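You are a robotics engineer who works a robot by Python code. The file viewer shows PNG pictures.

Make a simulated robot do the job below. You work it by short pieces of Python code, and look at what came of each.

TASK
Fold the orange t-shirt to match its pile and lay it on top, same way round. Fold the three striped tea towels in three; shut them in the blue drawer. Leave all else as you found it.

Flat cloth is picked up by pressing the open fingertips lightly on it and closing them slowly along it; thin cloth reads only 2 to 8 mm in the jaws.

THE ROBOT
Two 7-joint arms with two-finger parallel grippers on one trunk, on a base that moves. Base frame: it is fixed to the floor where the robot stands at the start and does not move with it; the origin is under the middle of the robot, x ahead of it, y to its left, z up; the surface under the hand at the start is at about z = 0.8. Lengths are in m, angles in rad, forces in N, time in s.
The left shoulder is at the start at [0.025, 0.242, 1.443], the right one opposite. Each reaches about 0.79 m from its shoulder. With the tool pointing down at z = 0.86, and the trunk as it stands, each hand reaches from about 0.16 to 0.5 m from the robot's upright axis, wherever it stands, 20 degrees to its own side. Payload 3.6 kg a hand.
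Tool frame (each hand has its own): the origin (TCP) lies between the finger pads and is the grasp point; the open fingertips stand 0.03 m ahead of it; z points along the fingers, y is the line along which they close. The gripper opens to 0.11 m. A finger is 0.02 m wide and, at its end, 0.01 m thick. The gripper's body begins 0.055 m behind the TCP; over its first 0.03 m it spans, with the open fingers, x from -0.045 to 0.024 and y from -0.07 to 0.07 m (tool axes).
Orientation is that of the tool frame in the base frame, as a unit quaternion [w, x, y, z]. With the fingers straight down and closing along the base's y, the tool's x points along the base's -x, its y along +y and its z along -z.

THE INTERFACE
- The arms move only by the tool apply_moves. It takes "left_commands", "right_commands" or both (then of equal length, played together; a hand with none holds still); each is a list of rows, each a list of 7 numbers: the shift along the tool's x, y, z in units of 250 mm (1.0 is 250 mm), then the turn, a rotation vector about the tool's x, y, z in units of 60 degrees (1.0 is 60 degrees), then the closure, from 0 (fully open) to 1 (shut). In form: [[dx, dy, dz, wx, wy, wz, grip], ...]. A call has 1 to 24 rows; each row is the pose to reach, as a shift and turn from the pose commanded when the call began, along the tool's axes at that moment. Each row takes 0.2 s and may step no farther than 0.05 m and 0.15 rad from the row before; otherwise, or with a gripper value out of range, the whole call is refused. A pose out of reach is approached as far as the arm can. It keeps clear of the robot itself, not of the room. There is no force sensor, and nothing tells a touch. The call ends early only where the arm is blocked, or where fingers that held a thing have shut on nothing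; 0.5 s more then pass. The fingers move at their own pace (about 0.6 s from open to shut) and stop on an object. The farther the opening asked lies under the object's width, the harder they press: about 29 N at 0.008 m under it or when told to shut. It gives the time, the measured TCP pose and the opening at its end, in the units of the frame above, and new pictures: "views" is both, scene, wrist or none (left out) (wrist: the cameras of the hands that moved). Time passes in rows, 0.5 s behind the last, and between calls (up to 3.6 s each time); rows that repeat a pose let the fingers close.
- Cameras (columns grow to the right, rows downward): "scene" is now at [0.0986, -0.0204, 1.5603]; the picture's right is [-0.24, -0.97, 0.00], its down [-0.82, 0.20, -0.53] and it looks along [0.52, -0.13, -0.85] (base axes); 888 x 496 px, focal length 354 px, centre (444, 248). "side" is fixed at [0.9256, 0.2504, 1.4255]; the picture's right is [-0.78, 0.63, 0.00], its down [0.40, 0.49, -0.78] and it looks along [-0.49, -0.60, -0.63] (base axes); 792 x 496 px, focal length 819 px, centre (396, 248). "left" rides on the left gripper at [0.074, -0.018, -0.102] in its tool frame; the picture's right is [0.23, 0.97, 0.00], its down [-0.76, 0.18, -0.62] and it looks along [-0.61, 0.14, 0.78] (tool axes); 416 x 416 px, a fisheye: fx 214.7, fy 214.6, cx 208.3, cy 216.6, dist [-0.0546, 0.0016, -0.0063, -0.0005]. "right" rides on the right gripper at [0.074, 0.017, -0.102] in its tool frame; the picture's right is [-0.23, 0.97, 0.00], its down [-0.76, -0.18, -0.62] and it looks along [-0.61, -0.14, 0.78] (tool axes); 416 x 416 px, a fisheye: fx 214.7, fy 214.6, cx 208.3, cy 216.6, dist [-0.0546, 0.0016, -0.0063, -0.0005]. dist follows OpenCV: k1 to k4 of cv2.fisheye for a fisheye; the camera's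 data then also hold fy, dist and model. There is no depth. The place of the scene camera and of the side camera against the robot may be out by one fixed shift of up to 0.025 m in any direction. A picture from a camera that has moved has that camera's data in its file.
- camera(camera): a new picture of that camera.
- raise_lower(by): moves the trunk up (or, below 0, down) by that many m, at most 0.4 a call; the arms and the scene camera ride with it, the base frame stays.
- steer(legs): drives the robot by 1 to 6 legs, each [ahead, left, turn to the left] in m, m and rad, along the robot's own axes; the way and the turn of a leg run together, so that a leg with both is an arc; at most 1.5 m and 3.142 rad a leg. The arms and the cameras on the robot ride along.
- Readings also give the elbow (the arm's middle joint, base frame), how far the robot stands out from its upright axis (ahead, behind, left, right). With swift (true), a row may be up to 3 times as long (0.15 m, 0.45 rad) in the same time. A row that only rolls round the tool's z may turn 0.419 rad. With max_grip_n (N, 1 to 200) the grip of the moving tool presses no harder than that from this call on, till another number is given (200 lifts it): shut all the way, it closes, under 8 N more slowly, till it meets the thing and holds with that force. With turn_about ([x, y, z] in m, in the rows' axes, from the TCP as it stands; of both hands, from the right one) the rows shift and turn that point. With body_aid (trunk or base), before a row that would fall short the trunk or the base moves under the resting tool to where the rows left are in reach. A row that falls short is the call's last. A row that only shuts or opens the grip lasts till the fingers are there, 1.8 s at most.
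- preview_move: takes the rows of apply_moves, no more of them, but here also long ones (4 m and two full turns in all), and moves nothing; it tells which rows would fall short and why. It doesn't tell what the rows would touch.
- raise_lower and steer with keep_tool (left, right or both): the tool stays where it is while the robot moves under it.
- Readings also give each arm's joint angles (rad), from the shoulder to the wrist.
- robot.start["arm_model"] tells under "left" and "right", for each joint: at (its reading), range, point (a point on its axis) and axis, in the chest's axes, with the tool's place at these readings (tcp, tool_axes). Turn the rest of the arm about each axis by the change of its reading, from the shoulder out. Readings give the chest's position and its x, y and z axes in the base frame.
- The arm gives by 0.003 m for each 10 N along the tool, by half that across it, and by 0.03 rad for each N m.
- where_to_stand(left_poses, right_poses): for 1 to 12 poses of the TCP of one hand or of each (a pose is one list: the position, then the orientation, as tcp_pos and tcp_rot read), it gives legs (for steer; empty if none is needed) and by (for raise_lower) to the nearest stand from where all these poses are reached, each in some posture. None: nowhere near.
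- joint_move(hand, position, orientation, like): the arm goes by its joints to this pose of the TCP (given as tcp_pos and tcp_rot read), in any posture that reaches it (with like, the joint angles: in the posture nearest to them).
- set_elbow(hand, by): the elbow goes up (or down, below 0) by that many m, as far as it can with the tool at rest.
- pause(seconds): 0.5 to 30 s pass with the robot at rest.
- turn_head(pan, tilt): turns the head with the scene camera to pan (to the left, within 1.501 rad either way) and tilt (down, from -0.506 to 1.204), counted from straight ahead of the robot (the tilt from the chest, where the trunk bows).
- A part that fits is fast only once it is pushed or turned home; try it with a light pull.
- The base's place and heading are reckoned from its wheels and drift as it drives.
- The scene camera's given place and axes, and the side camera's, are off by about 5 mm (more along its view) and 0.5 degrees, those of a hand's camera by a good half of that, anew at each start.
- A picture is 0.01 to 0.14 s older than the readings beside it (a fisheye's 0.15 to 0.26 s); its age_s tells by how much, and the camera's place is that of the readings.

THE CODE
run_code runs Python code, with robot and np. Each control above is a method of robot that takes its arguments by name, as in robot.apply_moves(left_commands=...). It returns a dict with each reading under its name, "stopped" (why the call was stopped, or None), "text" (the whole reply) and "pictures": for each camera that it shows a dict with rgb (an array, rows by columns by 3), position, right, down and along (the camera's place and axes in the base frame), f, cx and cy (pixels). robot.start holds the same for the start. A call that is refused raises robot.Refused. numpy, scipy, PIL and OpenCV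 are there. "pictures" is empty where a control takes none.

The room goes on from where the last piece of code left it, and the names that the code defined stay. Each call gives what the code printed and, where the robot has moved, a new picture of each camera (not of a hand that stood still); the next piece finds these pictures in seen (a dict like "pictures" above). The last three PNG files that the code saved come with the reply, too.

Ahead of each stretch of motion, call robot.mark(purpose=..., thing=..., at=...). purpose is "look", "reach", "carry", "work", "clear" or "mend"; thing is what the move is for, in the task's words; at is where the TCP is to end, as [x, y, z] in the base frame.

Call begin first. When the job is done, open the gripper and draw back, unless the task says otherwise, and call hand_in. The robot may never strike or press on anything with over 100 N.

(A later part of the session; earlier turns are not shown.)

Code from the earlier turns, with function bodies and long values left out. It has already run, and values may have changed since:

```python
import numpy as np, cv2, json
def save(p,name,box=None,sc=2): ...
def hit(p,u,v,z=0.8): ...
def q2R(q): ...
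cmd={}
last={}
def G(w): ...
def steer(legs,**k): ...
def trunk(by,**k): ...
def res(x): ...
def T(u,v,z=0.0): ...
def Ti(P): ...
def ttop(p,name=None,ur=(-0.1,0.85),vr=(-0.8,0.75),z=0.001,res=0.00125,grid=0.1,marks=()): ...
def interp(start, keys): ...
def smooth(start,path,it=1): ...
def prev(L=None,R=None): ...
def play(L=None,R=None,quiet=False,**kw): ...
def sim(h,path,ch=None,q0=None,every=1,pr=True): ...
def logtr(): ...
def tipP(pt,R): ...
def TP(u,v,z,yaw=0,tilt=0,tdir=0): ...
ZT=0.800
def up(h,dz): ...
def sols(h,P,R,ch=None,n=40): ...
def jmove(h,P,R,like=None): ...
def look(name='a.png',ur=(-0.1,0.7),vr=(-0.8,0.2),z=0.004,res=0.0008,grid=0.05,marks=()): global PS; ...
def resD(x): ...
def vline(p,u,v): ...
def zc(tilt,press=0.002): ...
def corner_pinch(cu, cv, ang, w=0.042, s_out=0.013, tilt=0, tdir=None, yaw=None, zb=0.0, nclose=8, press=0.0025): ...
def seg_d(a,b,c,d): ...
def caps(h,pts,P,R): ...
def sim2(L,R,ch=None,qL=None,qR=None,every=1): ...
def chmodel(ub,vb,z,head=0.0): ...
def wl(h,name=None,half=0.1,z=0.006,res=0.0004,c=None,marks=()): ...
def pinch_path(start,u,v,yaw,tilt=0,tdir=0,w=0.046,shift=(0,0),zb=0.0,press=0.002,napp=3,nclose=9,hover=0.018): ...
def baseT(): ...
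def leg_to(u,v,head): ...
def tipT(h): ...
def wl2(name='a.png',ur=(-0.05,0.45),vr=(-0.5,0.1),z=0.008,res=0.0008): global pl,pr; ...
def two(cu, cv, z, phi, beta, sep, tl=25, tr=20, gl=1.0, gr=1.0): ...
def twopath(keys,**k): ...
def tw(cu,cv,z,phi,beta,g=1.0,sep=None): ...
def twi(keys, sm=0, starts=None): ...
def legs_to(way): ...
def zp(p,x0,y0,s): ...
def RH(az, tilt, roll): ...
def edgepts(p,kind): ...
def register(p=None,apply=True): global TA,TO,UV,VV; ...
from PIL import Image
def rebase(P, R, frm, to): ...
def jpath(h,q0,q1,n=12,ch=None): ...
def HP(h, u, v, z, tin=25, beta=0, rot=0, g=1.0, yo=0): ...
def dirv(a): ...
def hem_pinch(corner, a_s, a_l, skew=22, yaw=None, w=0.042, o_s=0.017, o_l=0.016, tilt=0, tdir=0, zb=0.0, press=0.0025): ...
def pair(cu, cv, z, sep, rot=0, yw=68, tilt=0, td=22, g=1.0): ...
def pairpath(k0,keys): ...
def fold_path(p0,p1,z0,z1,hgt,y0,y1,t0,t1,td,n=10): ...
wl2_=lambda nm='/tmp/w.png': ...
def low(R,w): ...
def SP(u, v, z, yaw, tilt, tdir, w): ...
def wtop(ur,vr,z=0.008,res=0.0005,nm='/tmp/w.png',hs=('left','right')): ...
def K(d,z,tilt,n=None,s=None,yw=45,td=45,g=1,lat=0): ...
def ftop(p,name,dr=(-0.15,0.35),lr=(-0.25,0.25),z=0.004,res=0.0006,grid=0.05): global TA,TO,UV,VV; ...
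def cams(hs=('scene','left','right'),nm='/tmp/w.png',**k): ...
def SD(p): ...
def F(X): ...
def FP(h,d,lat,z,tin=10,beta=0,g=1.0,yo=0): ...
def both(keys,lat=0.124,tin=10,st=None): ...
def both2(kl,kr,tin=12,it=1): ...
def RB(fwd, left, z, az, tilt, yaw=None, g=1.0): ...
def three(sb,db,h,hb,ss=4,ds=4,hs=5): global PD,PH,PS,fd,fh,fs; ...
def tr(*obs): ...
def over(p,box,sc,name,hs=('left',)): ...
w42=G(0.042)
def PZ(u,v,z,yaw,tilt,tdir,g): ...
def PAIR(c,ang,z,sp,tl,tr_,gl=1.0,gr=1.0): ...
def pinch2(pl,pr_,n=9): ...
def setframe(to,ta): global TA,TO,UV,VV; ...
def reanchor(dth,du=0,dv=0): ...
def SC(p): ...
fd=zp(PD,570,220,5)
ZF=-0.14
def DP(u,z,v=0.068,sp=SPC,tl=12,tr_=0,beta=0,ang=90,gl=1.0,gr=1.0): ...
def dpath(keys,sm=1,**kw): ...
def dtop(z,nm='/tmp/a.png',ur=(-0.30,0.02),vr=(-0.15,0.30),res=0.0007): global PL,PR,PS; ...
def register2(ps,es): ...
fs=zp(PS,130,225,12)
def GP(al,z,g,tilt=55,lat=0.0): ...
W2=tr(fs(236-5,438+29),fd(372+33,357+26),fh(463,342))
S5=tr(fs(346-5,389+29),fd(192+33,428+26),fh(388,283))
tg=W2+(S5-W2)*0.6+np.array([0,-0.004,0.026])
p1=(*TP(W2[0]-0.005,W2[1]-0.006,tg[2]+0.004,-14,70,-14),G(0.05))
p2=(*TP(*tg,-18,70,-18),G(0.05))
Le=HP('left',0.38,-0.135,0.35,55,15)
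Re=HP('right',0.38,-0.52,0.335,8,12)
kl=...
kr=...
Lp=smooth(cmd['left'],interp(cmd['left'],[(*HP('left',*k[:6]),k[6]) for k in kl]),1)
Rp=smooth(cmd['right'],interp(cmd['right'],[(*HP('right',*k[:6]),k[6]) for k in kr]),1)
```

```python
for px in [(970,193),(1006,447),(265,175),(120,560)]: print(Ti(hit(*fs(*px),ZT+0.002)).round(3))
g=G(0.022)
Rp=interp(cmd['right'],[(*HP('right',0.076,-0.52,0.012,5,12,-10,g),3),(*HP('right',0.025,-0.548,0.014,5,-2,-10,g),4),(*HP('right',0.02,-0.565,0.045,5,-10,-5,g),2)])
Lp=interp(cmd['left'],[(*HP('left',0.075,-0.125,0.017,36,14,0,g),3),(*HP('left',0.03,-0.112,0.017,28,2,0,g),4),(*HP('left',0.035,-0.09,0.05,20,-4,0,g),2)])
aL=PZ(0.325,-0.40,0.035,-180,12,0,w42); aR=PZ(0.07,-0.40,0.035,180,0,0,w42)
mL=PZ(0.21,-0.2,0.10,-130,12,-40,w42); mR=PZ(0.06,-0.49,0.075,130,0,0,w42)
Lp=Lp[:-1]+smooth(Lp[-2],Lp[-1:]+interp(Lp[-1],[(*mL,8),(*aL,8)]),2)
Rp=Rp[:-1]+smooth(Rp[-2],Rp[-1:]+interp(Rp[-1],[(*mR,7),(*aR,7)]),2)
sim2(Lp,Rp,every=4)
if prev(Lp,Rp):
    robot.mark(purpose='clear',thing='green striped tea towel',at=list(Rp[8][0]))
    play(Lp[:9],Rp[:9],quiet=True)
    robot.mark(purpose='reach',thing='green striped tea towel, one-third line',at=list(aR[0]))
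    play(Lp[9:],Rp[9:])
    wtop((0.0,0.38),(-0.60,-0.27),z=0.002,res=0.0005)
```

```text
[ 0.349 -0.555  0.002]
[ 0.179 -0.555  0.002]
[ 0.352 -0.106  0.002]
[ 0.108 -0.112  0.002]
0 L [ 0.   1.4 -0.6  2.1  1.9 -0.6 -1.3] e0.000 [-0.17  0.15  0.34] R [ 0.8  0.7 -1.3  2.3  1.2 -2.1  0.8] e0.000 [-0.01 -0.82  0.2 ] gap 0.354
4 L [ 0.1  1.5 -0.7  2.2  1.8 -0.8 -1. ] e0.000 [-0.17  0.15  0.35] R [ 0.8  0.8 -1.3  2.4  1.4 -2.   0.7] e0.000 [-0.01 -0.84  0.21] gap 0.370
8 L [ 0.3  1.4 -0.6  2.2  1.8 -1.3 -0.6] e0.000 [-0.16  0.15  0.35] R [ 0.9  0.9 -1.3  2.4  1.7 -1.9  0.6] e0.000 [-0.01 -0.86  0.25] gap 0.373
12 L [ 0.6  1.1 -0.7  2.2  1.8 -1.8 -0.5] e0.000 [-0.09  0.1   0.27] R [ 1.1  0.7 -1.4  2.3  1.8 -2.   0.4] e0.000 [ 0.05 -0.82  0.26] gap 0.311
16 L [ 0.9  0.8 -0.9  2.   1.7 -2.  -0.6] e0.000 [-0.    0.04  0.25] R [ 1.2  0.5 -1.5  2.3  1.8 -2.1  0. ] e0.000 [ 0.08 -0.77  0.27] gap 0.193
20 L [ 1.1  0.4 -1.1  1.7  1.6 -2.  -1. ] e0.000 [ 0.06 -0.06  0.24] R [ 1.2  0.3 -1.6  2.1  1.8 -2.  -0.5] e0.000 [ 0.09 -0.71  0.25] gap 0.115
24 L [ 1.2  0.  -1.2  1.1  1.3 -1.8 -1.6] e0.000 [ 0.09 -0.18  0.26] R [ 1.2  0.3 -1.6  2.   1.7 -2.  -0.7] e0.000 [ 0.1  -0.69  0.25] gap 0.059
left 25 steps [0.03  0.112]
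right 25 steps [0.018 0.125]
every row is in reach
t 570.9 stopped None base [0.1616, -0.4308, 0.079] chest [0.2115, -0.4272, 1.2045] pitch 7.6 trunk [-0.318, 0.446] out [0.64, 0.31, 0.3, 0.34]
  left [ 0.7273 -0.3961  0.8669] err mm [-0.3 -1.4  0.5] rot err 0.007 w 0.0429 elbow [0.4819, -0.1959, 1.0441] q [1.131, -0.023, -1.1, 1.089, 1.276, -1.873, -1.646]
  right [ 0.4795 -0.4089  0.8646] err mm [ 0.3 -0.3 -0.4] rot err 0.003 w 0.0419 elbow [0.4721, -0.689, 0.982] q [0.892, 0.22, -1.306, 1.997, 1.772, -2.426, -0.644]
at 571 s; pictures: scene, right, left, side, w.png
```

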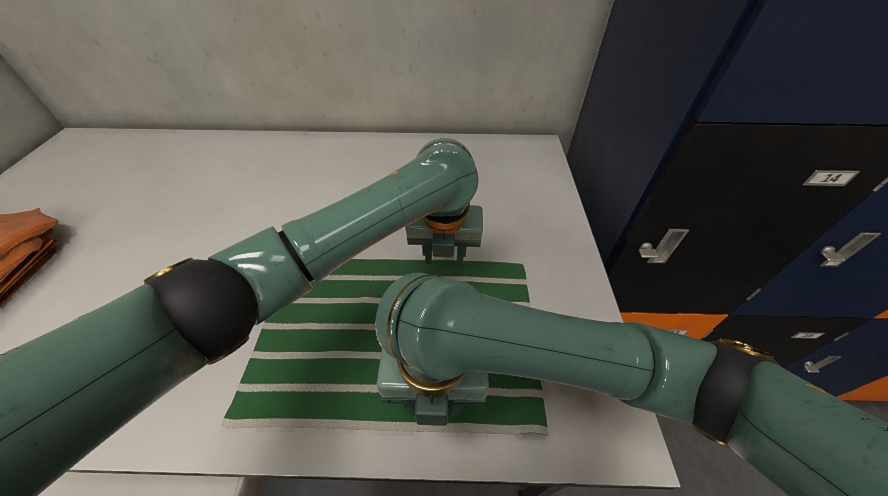

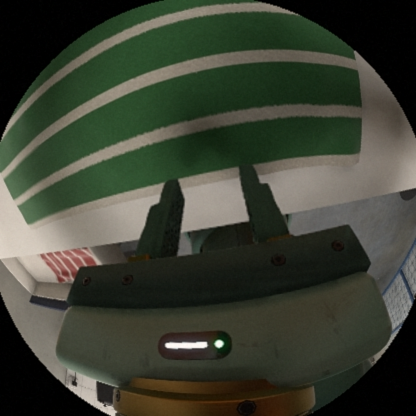

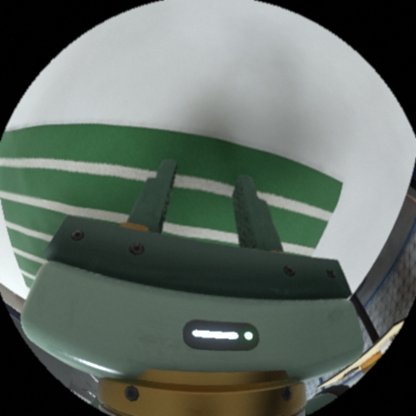

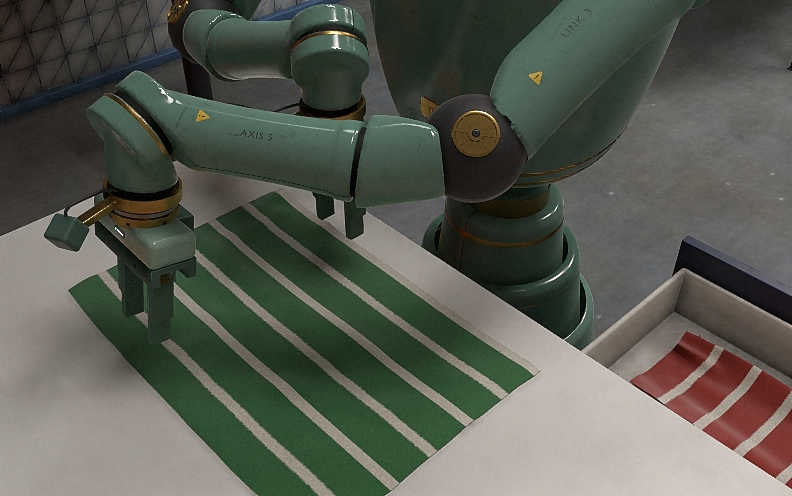

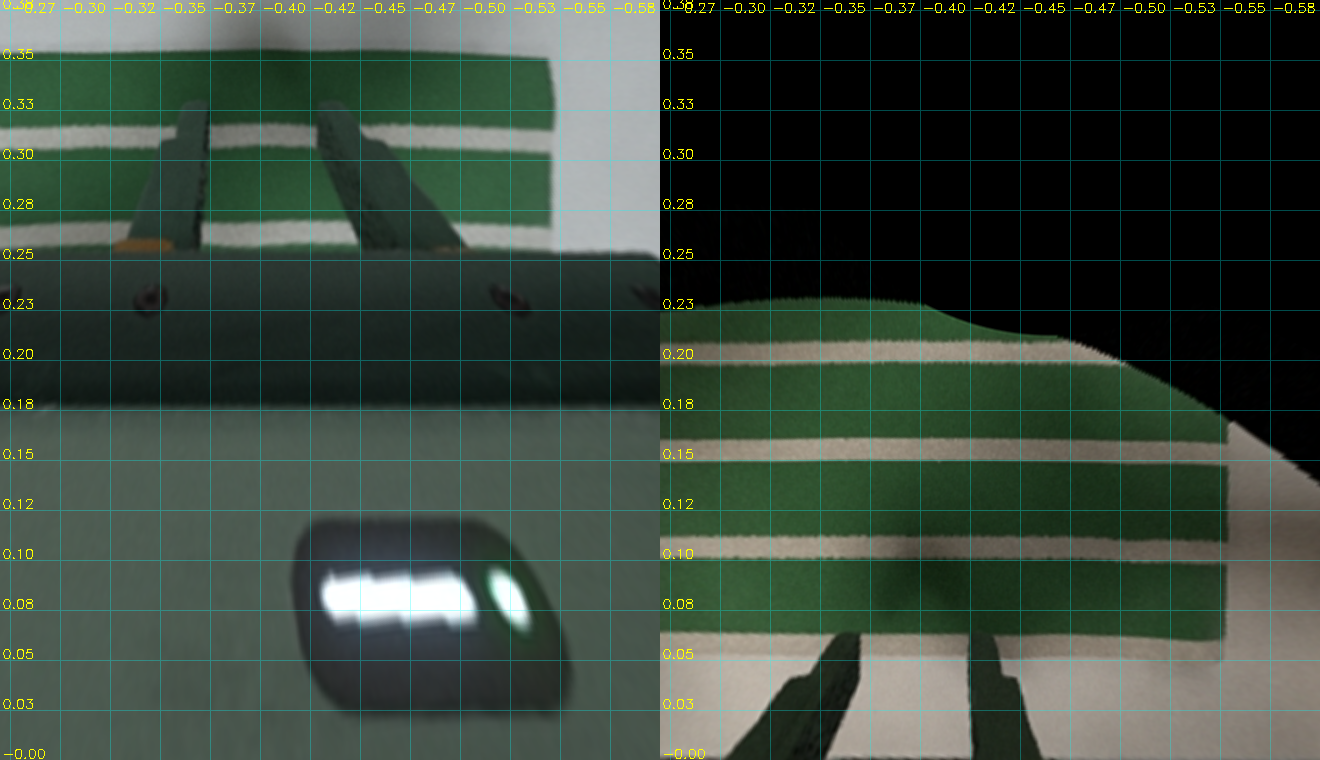

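```python
Lp,Rp=pinch2(lambda h:PZ(0.333,-0.409,0.0005+h,-180,12,0,w42),lambda h:PZ(0.074,-0.404,-0.0005+h,180,0,0,w42))
if prev(Lp,Rp):
    play(Lp,Rp)
SPC=0.2595
ks=[((0.205,-0.402),-1,0.03,12,0,2),((0.21,-0.37),1,0.13,12,0,4),((0.22,-0.37),6,0.24,12,0,5),((0.225,-0.385),12,0.33,14,0,5)]
ps=[PAIR(k[0],k[1],k[2],SPC,k[3],k[4]) for k in ks]
Lp=smooth(cmd['left'],interp(cmd['left'],[(*p[0],k[5]) for p,k in zip(ps,ks)])); Rp=smooth(cmd['right'],interp(cmd['right'],[(*p[1],k[5]) for p,k in zip(ps,ks)]))
sim2(Lp,Rp,every=5); prev(Lp,Rp)
```

```text
left 15 steps [0.015 0.   ]
right 15 steps [0.014 0.   ]
every row is in reach
t 575.9 stopped None base [0.1616, -0.4308, 0.079] chest [0.2109, -0.4274, 1.204] pitch 7.6 trunk [-0.318, 0.446] out [0.64, 0.31, 0.3, 0.34]
  left [ 0.7359 -0.4052  0.8342] err mm [-0.2 -1.9  2.3] rot err 0.003 w 0.0023 elbow [0.48, -0.217, 1.0429] q [1.122, -0.089, -1.126, 0.92, 1.185, -1.71, -1.758]
  right [ 0.4838 -0.413   0.8305] err mm [ 0.4 -0.6  1. ] rot err 0.006 w 0.0 elbow [0.447, -0.6928, 0.959] q [0.778, 0.223, -1.264, 1.93, 1.611, -2.377, -0.796]
0 L [ 1.1 -0.1 -1.1  1.   1.2 -1.7 -1.7] e0.000 [ 0.08 -0.2   0.25] R [ 0.9  0.2 -1.3  2.   1.7 -2.3 -0.7] e0.000 [ 0.04 -0.68  0.18] gap 0.048
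5 L [ 1.3  0.1 -1.1  1.2  1.6 -2.1 -1.5] e0.000 [ 0.11 -0.15  0.29] R [ 1.4  0.2 -1.5  2.   2.1 -2.2 -0.6] e0.000 [ 0.13 -0.66  0.31] gap 0.066
10 L [ 1.6  0.1 -1.2  1.2  1.9 -2.2 -1.3] e0.000 [ 0.13 -0.14  0.38] R [ 1.8  0.2 -1.5  2.   2.4 -2.  -0.7] e0.000 [ 0.14 -0.67  0.43] gap 0.071
15 L [ 1.9  0.1 -1.4  1.1  2.2 -2.2 -1.2] e0.000 [ 0.12 -0.16  0.46] R [ 2.1  0.3 -1.5  1.9  2.7 -2.  -1. ] e0.000 [ 0.11 -0.7   0.52] gap 0.070
left 16 steps [0.027 0.022]
right 16 steps [0.026 0.021]
every row is in reach
at 576 s; pictures: scene, right, left, side
```

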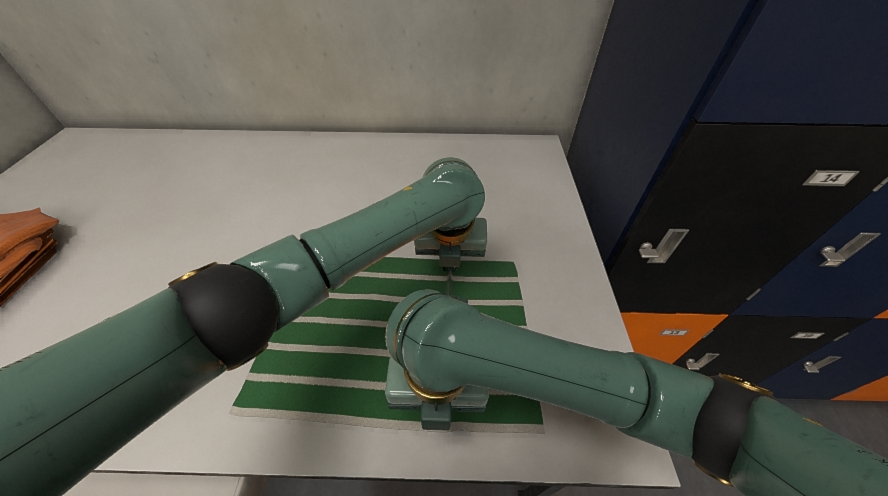

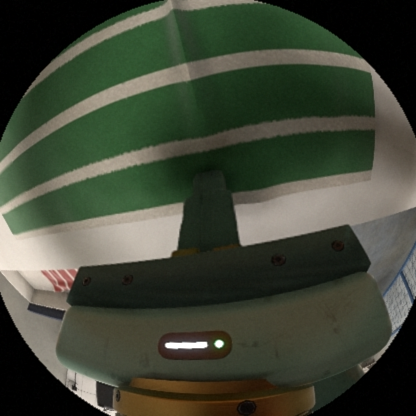

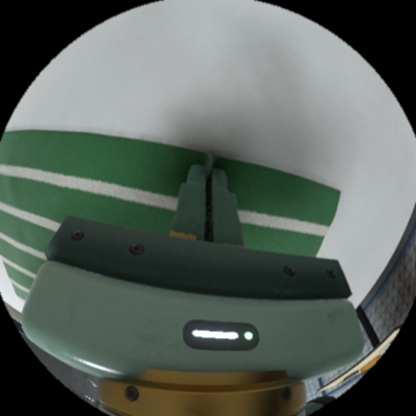

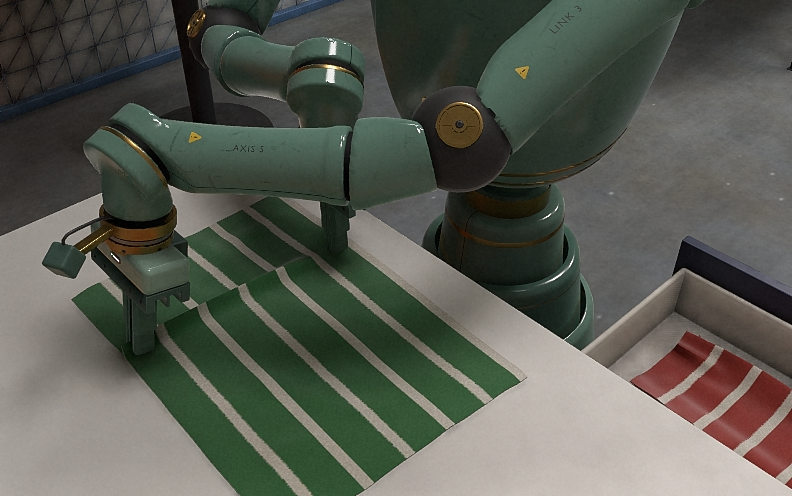

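```python
R=q2R(last['right_tcp_rot']); print(np.degrees(np.arcsin(R[2,:2])).round(2))
PR=robot.camera(camera='right')['pictures']['right']; save(PR,'/tmp/r.png',(110,90,320,240),5)
ttop(PR,'/tmp/a.png',(0.0,0.25),(-0.60,-0.22),0.002,0.0004,0.025)
PD=SD(robot.camera(camera='side')['pictures']['side']); save(PD,'/tmp/d.png',(240,190,420,320),6)
```

```text
[-0.24  0.22]
at 576 s; pictures: r.png, a.png, d.png
```

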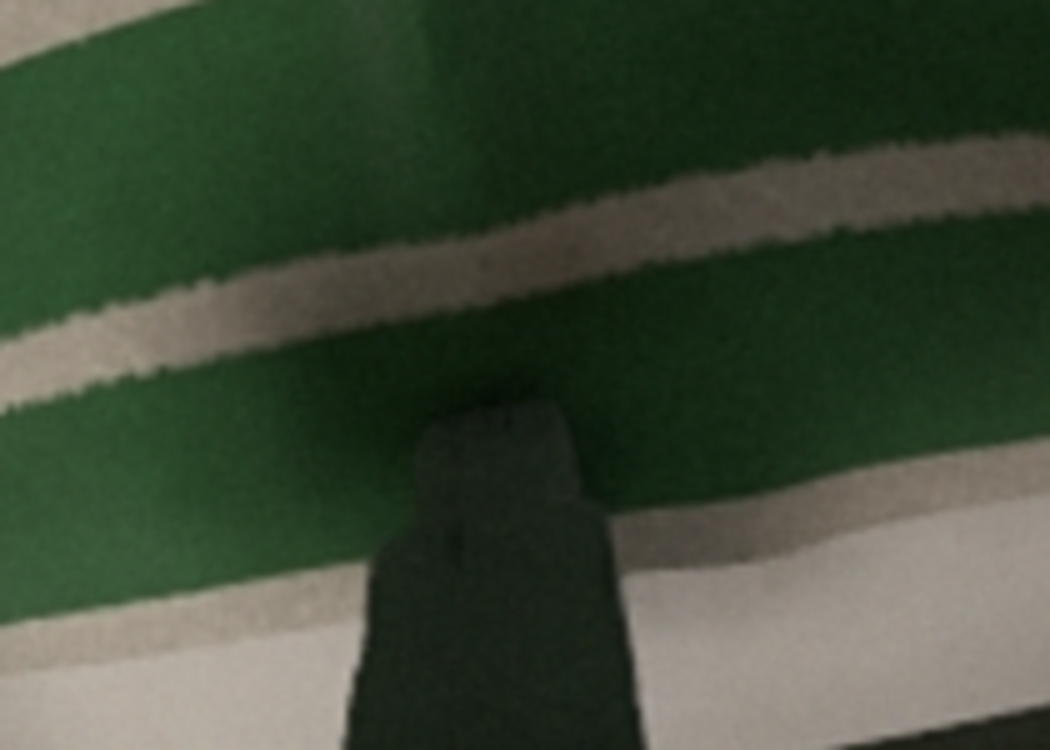

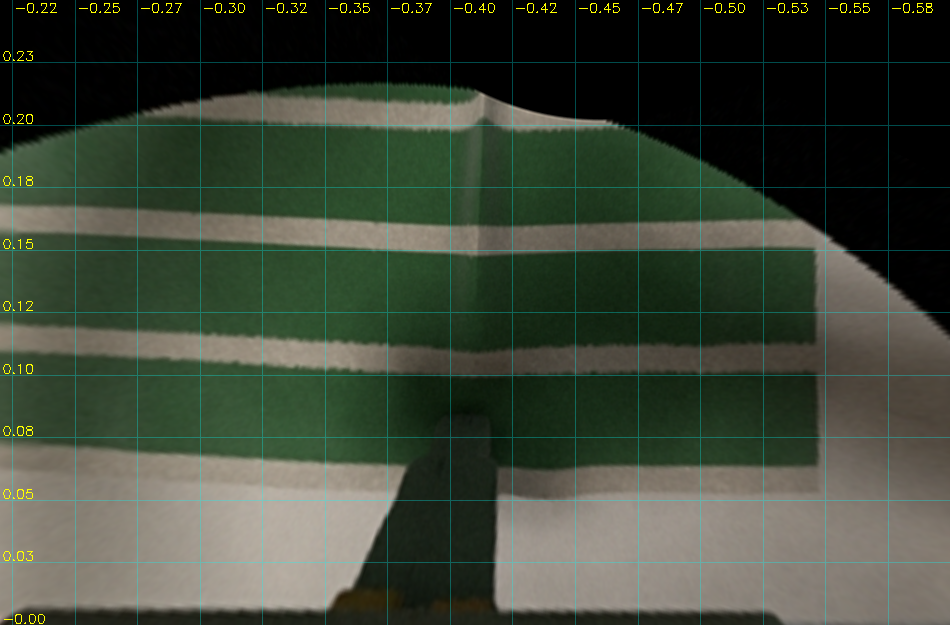

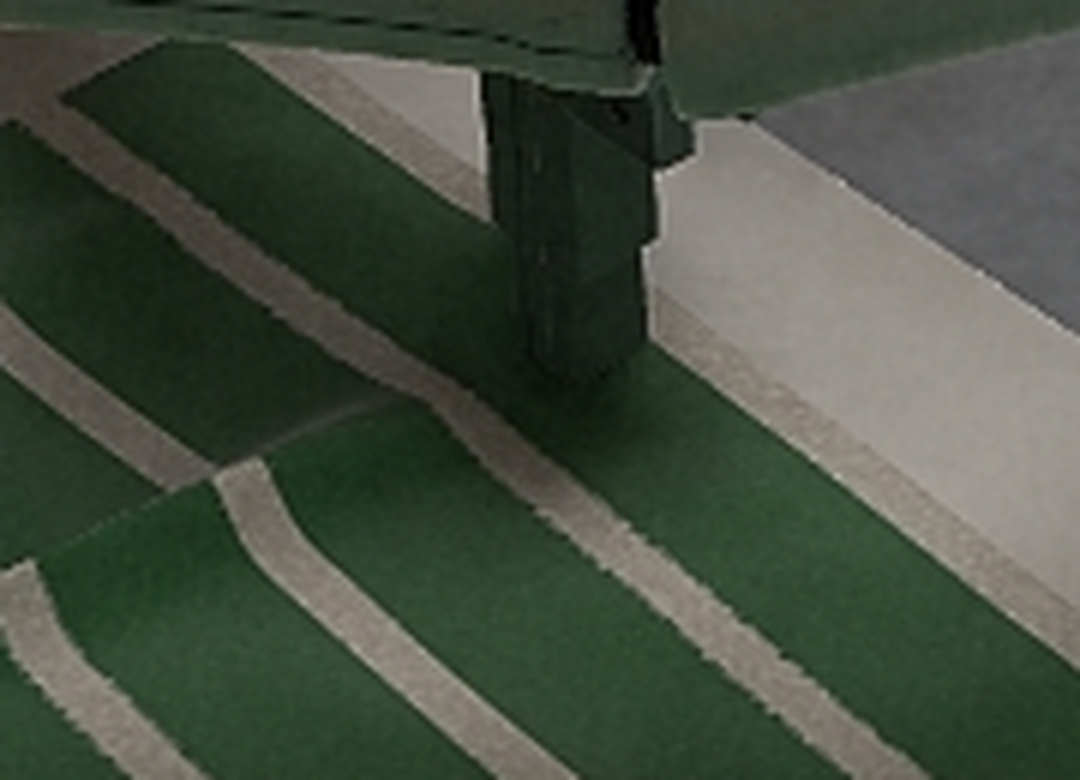

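```python
w46=G(0.046)
pr_=lambda h,g:PZ(0.074,-0.402,-0.0026+h,180,0,0,g)
Rp=interp(cmd['right'],[(*pr_(0.011,1.0),1),(*pr_(0.011,w46),2),(*pr_(0,w46),2),(None,None,None,1),(None,None,1.0,10),(None,None,None,1)])
if prev(None,Rp):
    robot.mark(purpose='mend',thing='green striped tea towel, pinch the near edge again',at=list(Rp[-1][0]))
    play(None,Rp)
```

```text
right 17 steps [0.009 0.   ]
every row is in reach
t 581.7 stopped None base [0.1616, -0.4307, 0.079] chest [0.2108, -0.4273, 1.2041] pitch 7.6 trunk [-0.318, 0.446] out [0.64, 0.31, 0.3, 0.34]
  left [ 0.7359 -0.4051  0.8342] err mm [-0.2 -1.8  2.3] rot err 0.003 w 0.0023 elbow [0.48, -0.217, 1.0429] q [1.122, -0.089, -1.126, 0.92, 1.185, -1.709, -1.759]
  right [ 0.483  -0.4106  0.831 ] err mm [-0.3 -0.2  3.6] rot err 0.008 w 0.0083 elbow [0.4469, -0.6919, 0.9589] q [0.778, 0.222, -1.267, 1.936, 1.592, -2.363, -0.803]
at 582 s; pictures: scene, right, side
```

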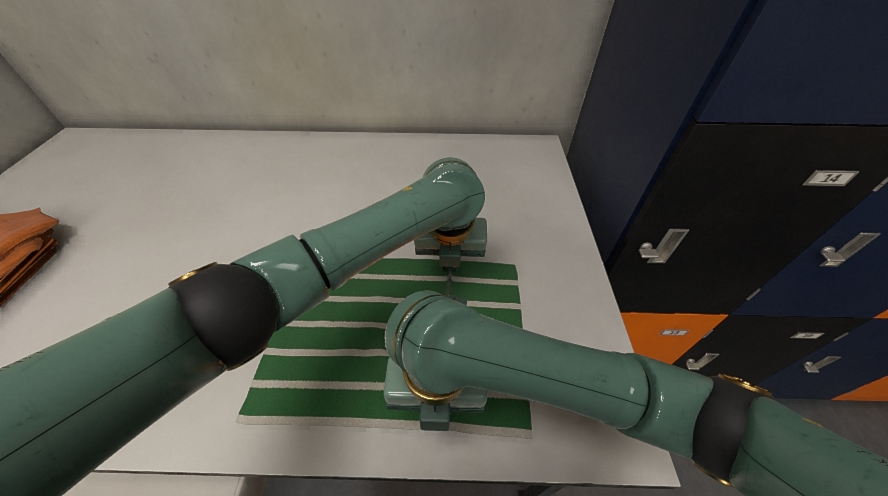

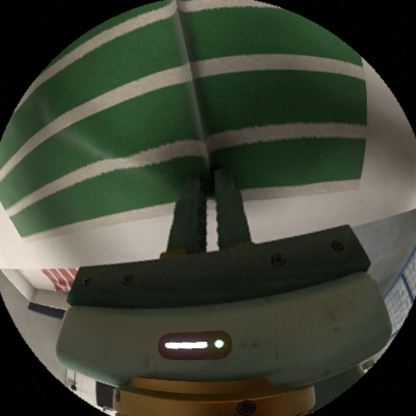

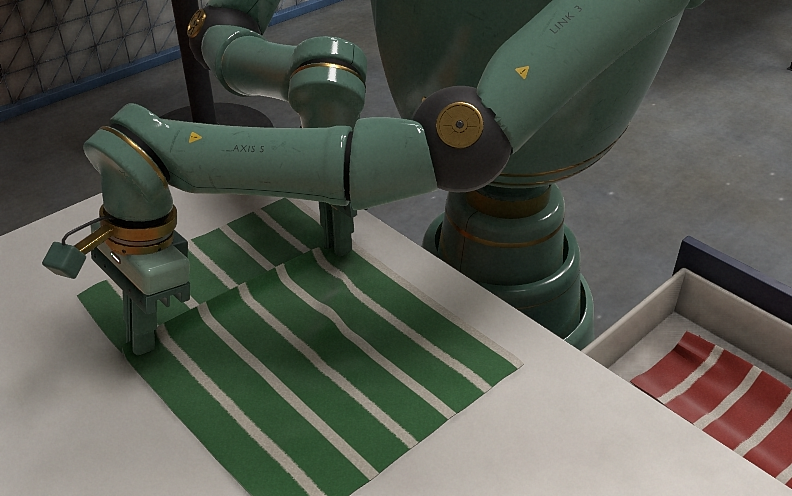

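```python
p=PAIR((0.205,-0.402),-1.3,0.003,SPC,12,0); p2=PAIR((0.205,-0.398),-1,0.035,SPC,12,0)
Lp=interp(cmd['left'],[(*p[0],2),(None,None,None,1),(*p2[0],2)]); Rp=interp(cmd['right'],[(*p[1],2),(None,None,None,1),(*p2[1],2)])
if prev(Lp,Rp):
    robot.mark(purpose='carry',thing='green striped tea towel, to the blue drawer',at=list(Rp[-1][0]))
    play(Lp,Rp)
    PR=robot.camera(camera='right')['pictures']['right']; save(PR,'/tmp/r.png',(110,90,320,240),5)
```

```text
left 5 steps [0.016 0.011]
right 5 steps [0.016 0.011]
every row is in reach
t 583.3 stopped None base [0.1616, -0.4307, 0.079] chest [0.2118, -0.4272, 1.2041] pitch 7.6 trunk [-0.318, 0.446] out [0.65, 0.31, 0.3, 0.34]
  left [ 0.7376 -0.395   0.8665] err mm [ 0.3 -0.7  0.1] rot err 0.003 w 0.0023 elbow [0.4841, -0.2009, 1.049] q [1.147, -0.04, -1.089, 1.031, 1.26, -1.834, -1.71]
  right [ 0.4844 -0.4046  0.8644] err mm [ 0.2 -0.6 -0.6] rot err 0.007 w 0.003 elbow [0.4721, -0.685, 0.981] q [0.89, 0.206, -1.295, 1.977, 1.763, -2.433, -0.642]
at 583 s; pictures: scene, right, left, side, r.png
```

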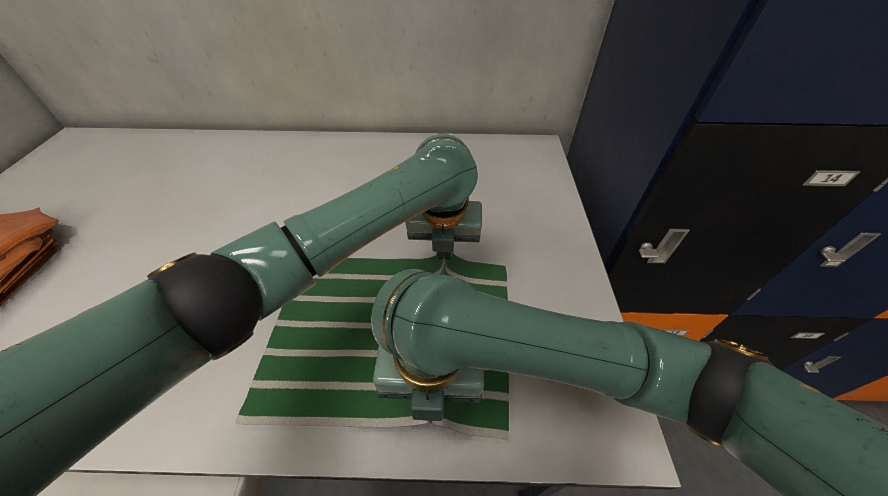

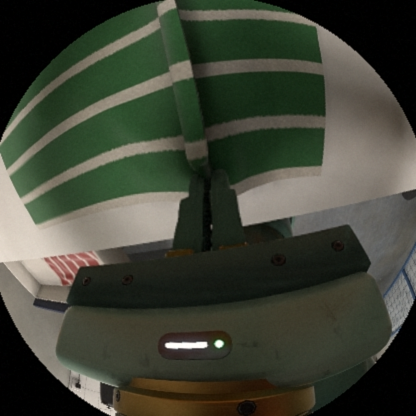

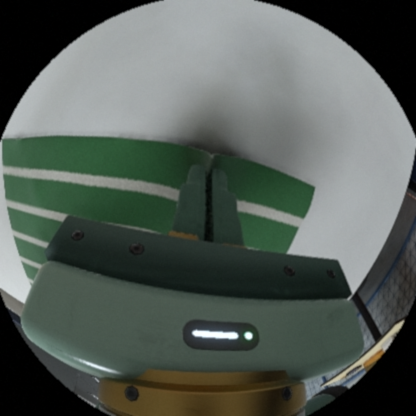

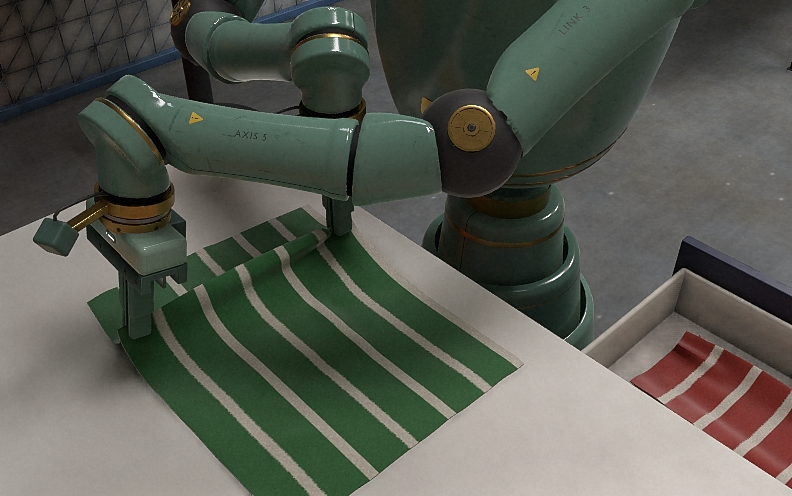

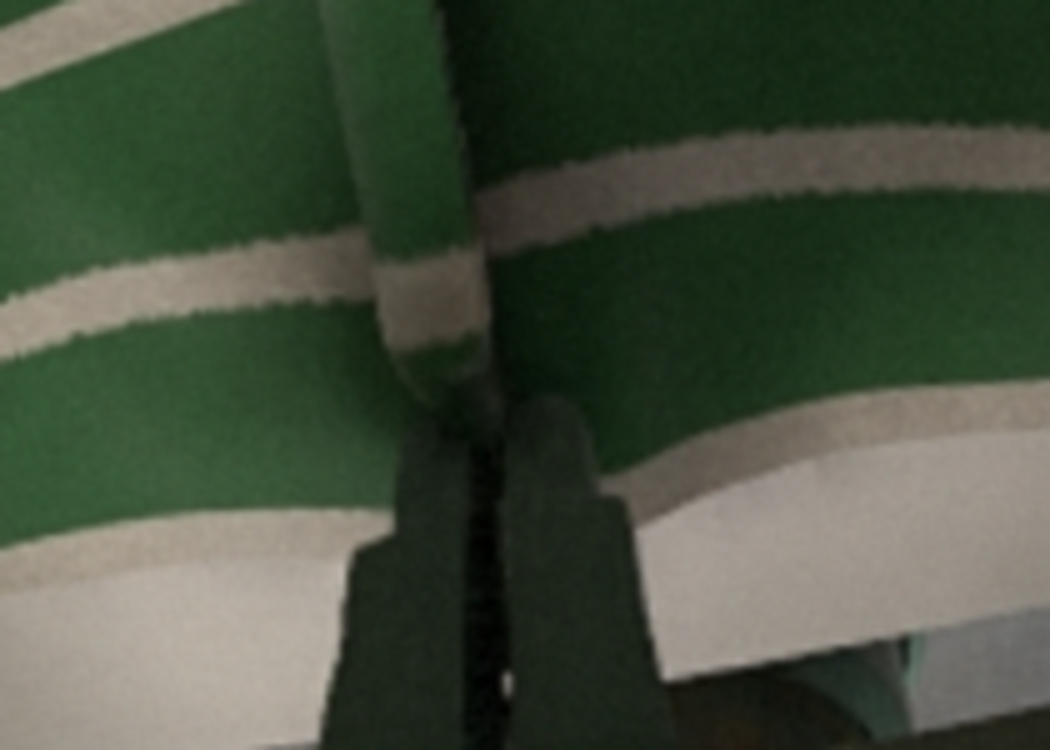

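```python
ks=[((0.21,-0.37),1,0.13,12,0,4),((0.22,-0.37),6,0.24,12,0,5),((0.225,-0.385),12,0.33,14,0,5)]
ps=[PAIR(k[0],k[1],k[2],SPC,k[3],k[4]) for k in ks]
Lp=smooth(cmd['left'],interp(cmd['left'],[(*p[0],k[5]) for p,k in zip(ps,ks)])); Rp=smooth(cmd['right'],interp(cmd['right'],[(*p[1],k[5]) for p,k in zip(ps,ks)]))
if prev(Lp,Rp) and play(Lp,Rp):
    three((340,0,540,450),(0,0,420,420),'left',(120,80,300,260),2,2,4)
    print(baseT())
```

```text
left 14 steps [0.025 0.022]
right 14 steps [0.024 0.021]
every row is in reach
t 586.6 stopped None base [0.1616, -0.4307, 0.079] chest [0.2119, -0.4274, 1.2031] pitch 7.7 trunk [-0.318, 0.446] out [0.66, 0.31, 0.31, 0.35]
  left [ 0.7514 -0.3542  1.1614] err mm [ 0.1 -1.3 -0.1] rot err 0.008 w 0.0023 elbow [0.524, -0.177, 1.226] q [1.74, 0.026, -1.066, 1.061, 2.075, -2.484, -1.096]
  right [ 0.5076 -0.4194  1.1593] err mm [-0.3 -0.4 -0.7] rot err 0.004 w 0.003 elbow [0.5561, -0.6919, 1.2677] q [1.894, 0.25, -1.258, 1.948, 2.733, -2.318, -0.705]
(np.float64(-0.24834528085693564), np.float64(-0.4043872948072844), np.float64(1.3319708708345648))
at 587 s; pictures: scene, right, left, side, s.png, d.png, h.png
```

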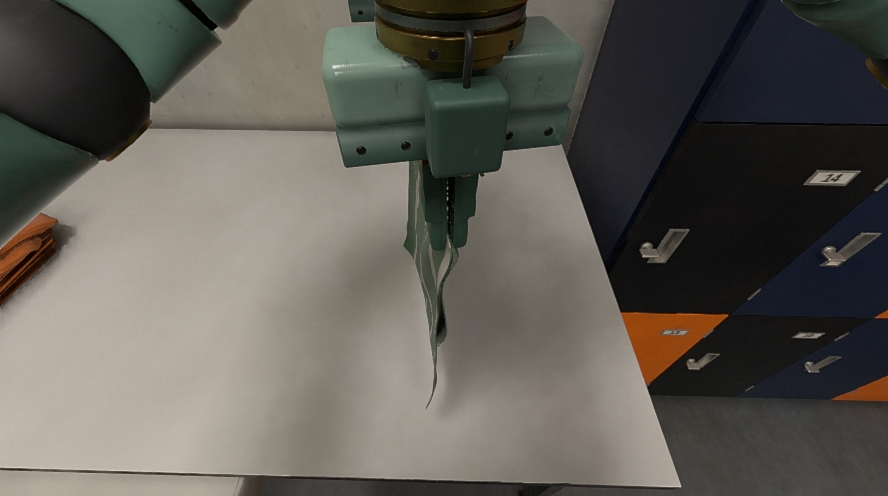

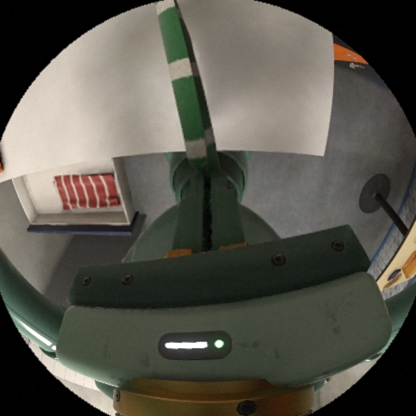

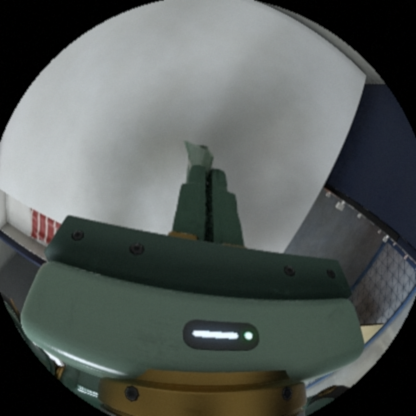

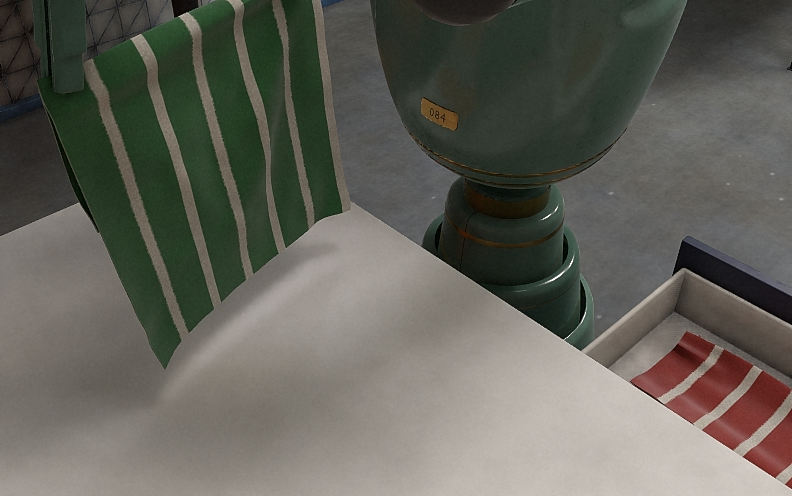

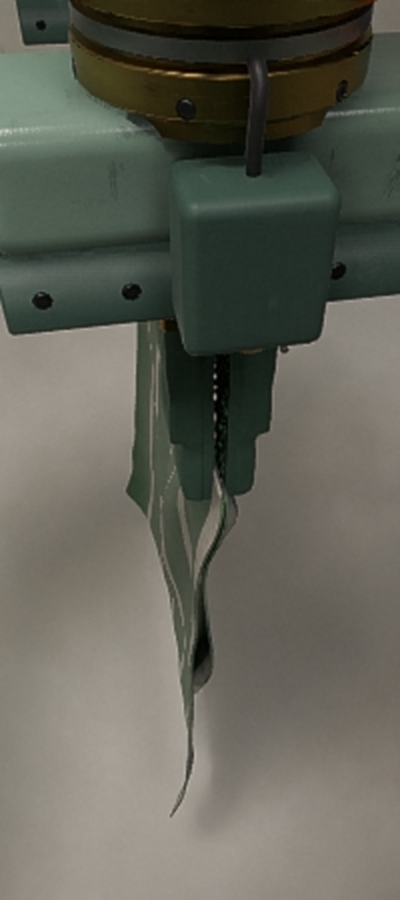

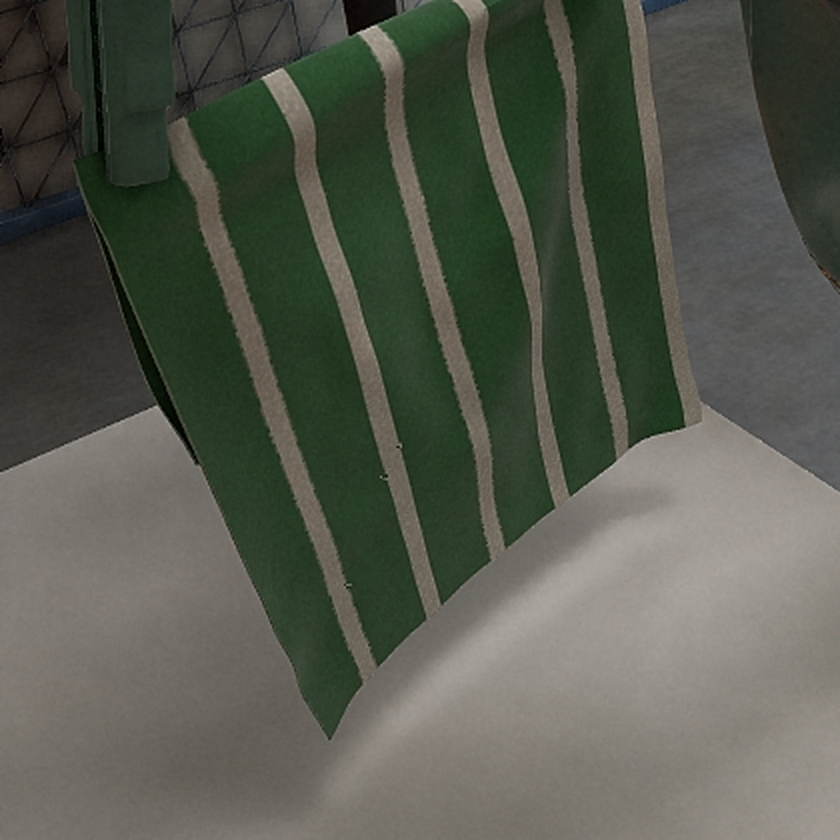

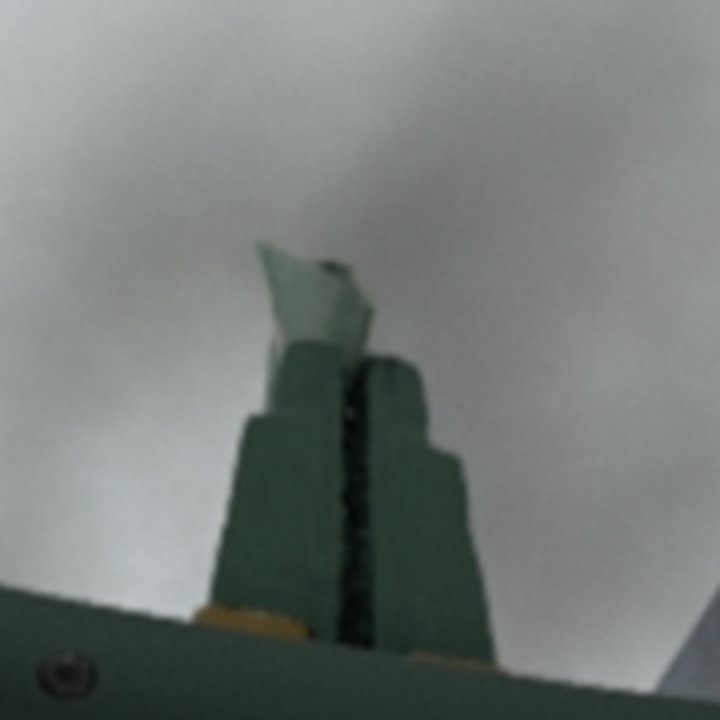

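```python
a=tr(fd(330,740),fs(128,495)); b=tr(fd(700,422),fs(171,818)); print(tipT('left')-a,tipT('right')-b)
u0,v0,h0=baseT(); leg=leg_to(u0+0.003,v0+0.005,78.5); print(leg)
robot.mark(purpose='carry',thing='green striped tea towel, to the blue drawer',at=list(T(-0.165,-0.06,0.36)))
steer([leg]); reanchor(-0.044)
PL=robot.camera(camera='left')['pictures']['left']; PR=robot.camera(camera='right')['pictures']['right']
register2([PL,PR],[]); print(baseT(),tipT('left'),tipT('right'))
trunk(-0.09); dtop(0.012,vr=(-0.17,0.45),res=0.0009)
```

```text
[ 0.348 -0.337  0.048] [0.0038 0.0038]
[ 0.068 -0.392  0.062] [0.0012 0.0012]
[ 0.00392674 -0.02131216  0.28421822] [ 0.02964747 -0.01956602  0.26818385]
[0.005948814271361335, 0.0020623174534187406, 1.3468361855788293]
t 590.3 stopped None base [0.1671, -0.4265, 1.4] chest [0.1746, -0.3786, 1.2032] pitch 7.7 trunk [-0.317, 0.446] out [0.66, 0.29, 0.31, 0.35]
  left [0.2375 0.162  1.1614] err mm [0. 0. 0.] rot err 0.0 w 0.0023 elbow [0.009, -0.0141, 1.2261] q [1.74, 0.026, -1.068, 1.061, 2.077, -2.484, -1.087]
  right [ 0.2401 -0.09    1.1597] err mm [0. 0. 0.] rot err 0.0 w 0.0026 elbow [0.516, -0.111, 1.268] q [1.894, 0.248, -1.258, 1.946, 2.733, -2.318, -0.705]
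register 66 0 [-0.0127  0.      0.0285]
(np.float64(-0.2411814462879866), np.float64(-0.3937983507296525), np.float64(77.91048933244357)) [-0.14703621  0.19856005  0.33226823] [-0.15458632 -0.0604663   0.3297003 ]
t 592.1 stopped None base [0.1671, -0.4265, 1.398] chest [0.18, -0.3479, 1.1137] pitch 12.7 trunk [-0.227, 0.536] out [0.66, 0.29, 0.33, 0.36]
  left [0.2381 0.1608 1.0727] err mm [0. 0. 0.] rot err 0.0 w 0.0023 elbow [-0.019, 0.0171, 1.1711] q [1.97, 0.143, -1.34, 1.251, 2.239, -2.265, -1.061]
  right [ 0.2404 -0.0909  1.0706] err mm [0. 0. 0.] rot err 0.0 w 0.0026 elbow [0.5279, -0.104, 1.237] q [2.208, 0.283, -1.435, 2.035, 2.683, -1.974, -0.887]
at 592 s; pictures: scene, right, left, side, a.png
```

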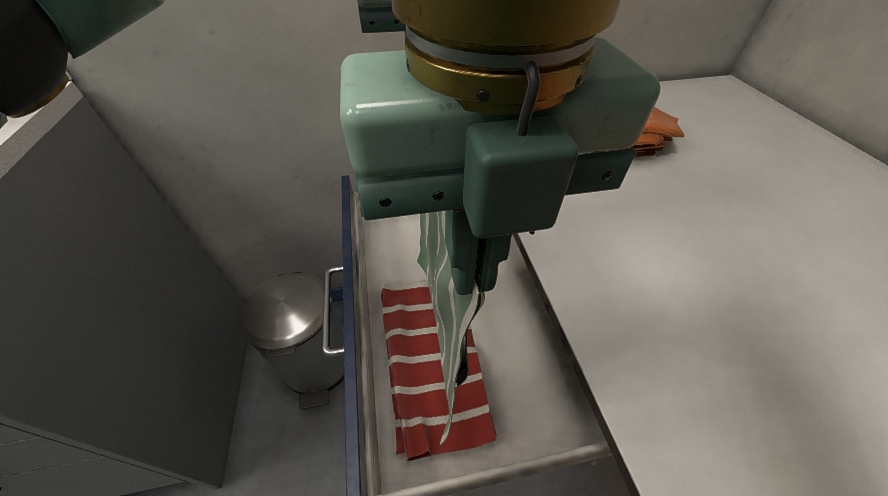

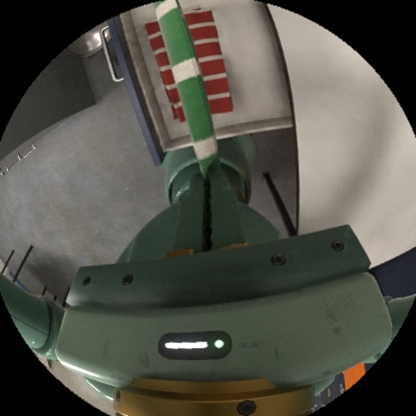

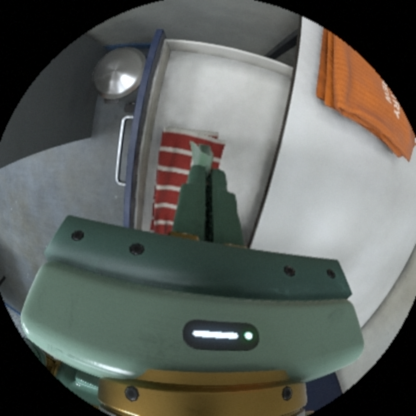

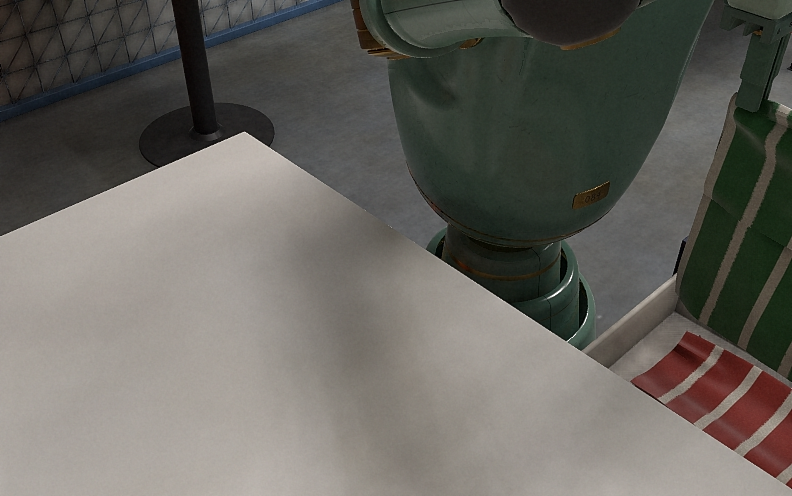

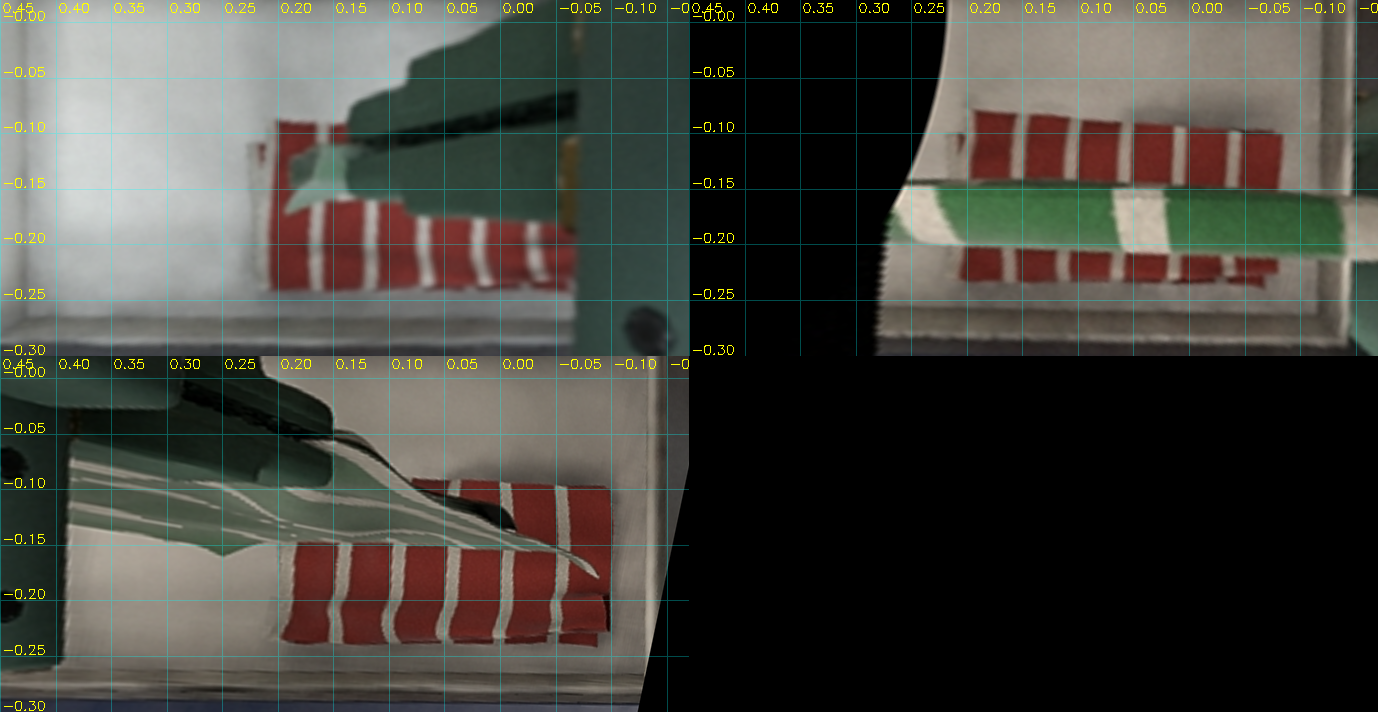

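```python
import inspect
print(SPC, ZF)
print(tipT('left'), tipT('right'))
```

```text
0.2595 -0.14
[-0.14656408  0.19733462  0.24356738] [-0.15427881 -0.06133687  0.2406006 ]
at 592 s; pictures: none, as the robot has not moved
```

```python
PS=SC(robot.camera(camera='scene')['pictures']['scene']); PD=SD(robot.camera(camera='side')['pictures']['side'])
PL=robot.camera(camera='left')['pictures']['left']; PR=robot.camera(camera='right')['pictures']['right']
Image.fromarray(PS['rgb']).resize((1776,992),Image.LANCZOS).save('/tmp/s.png')
Image.fromarray(np.hstack([PL['rgb'],PR['rgb']])).resize((1664,832),Image.LANCZOS).save('/tmp/h.png')
dtop(0.015)
```

```text
at 593 s; pictures: s.png, h.png, a.png
```

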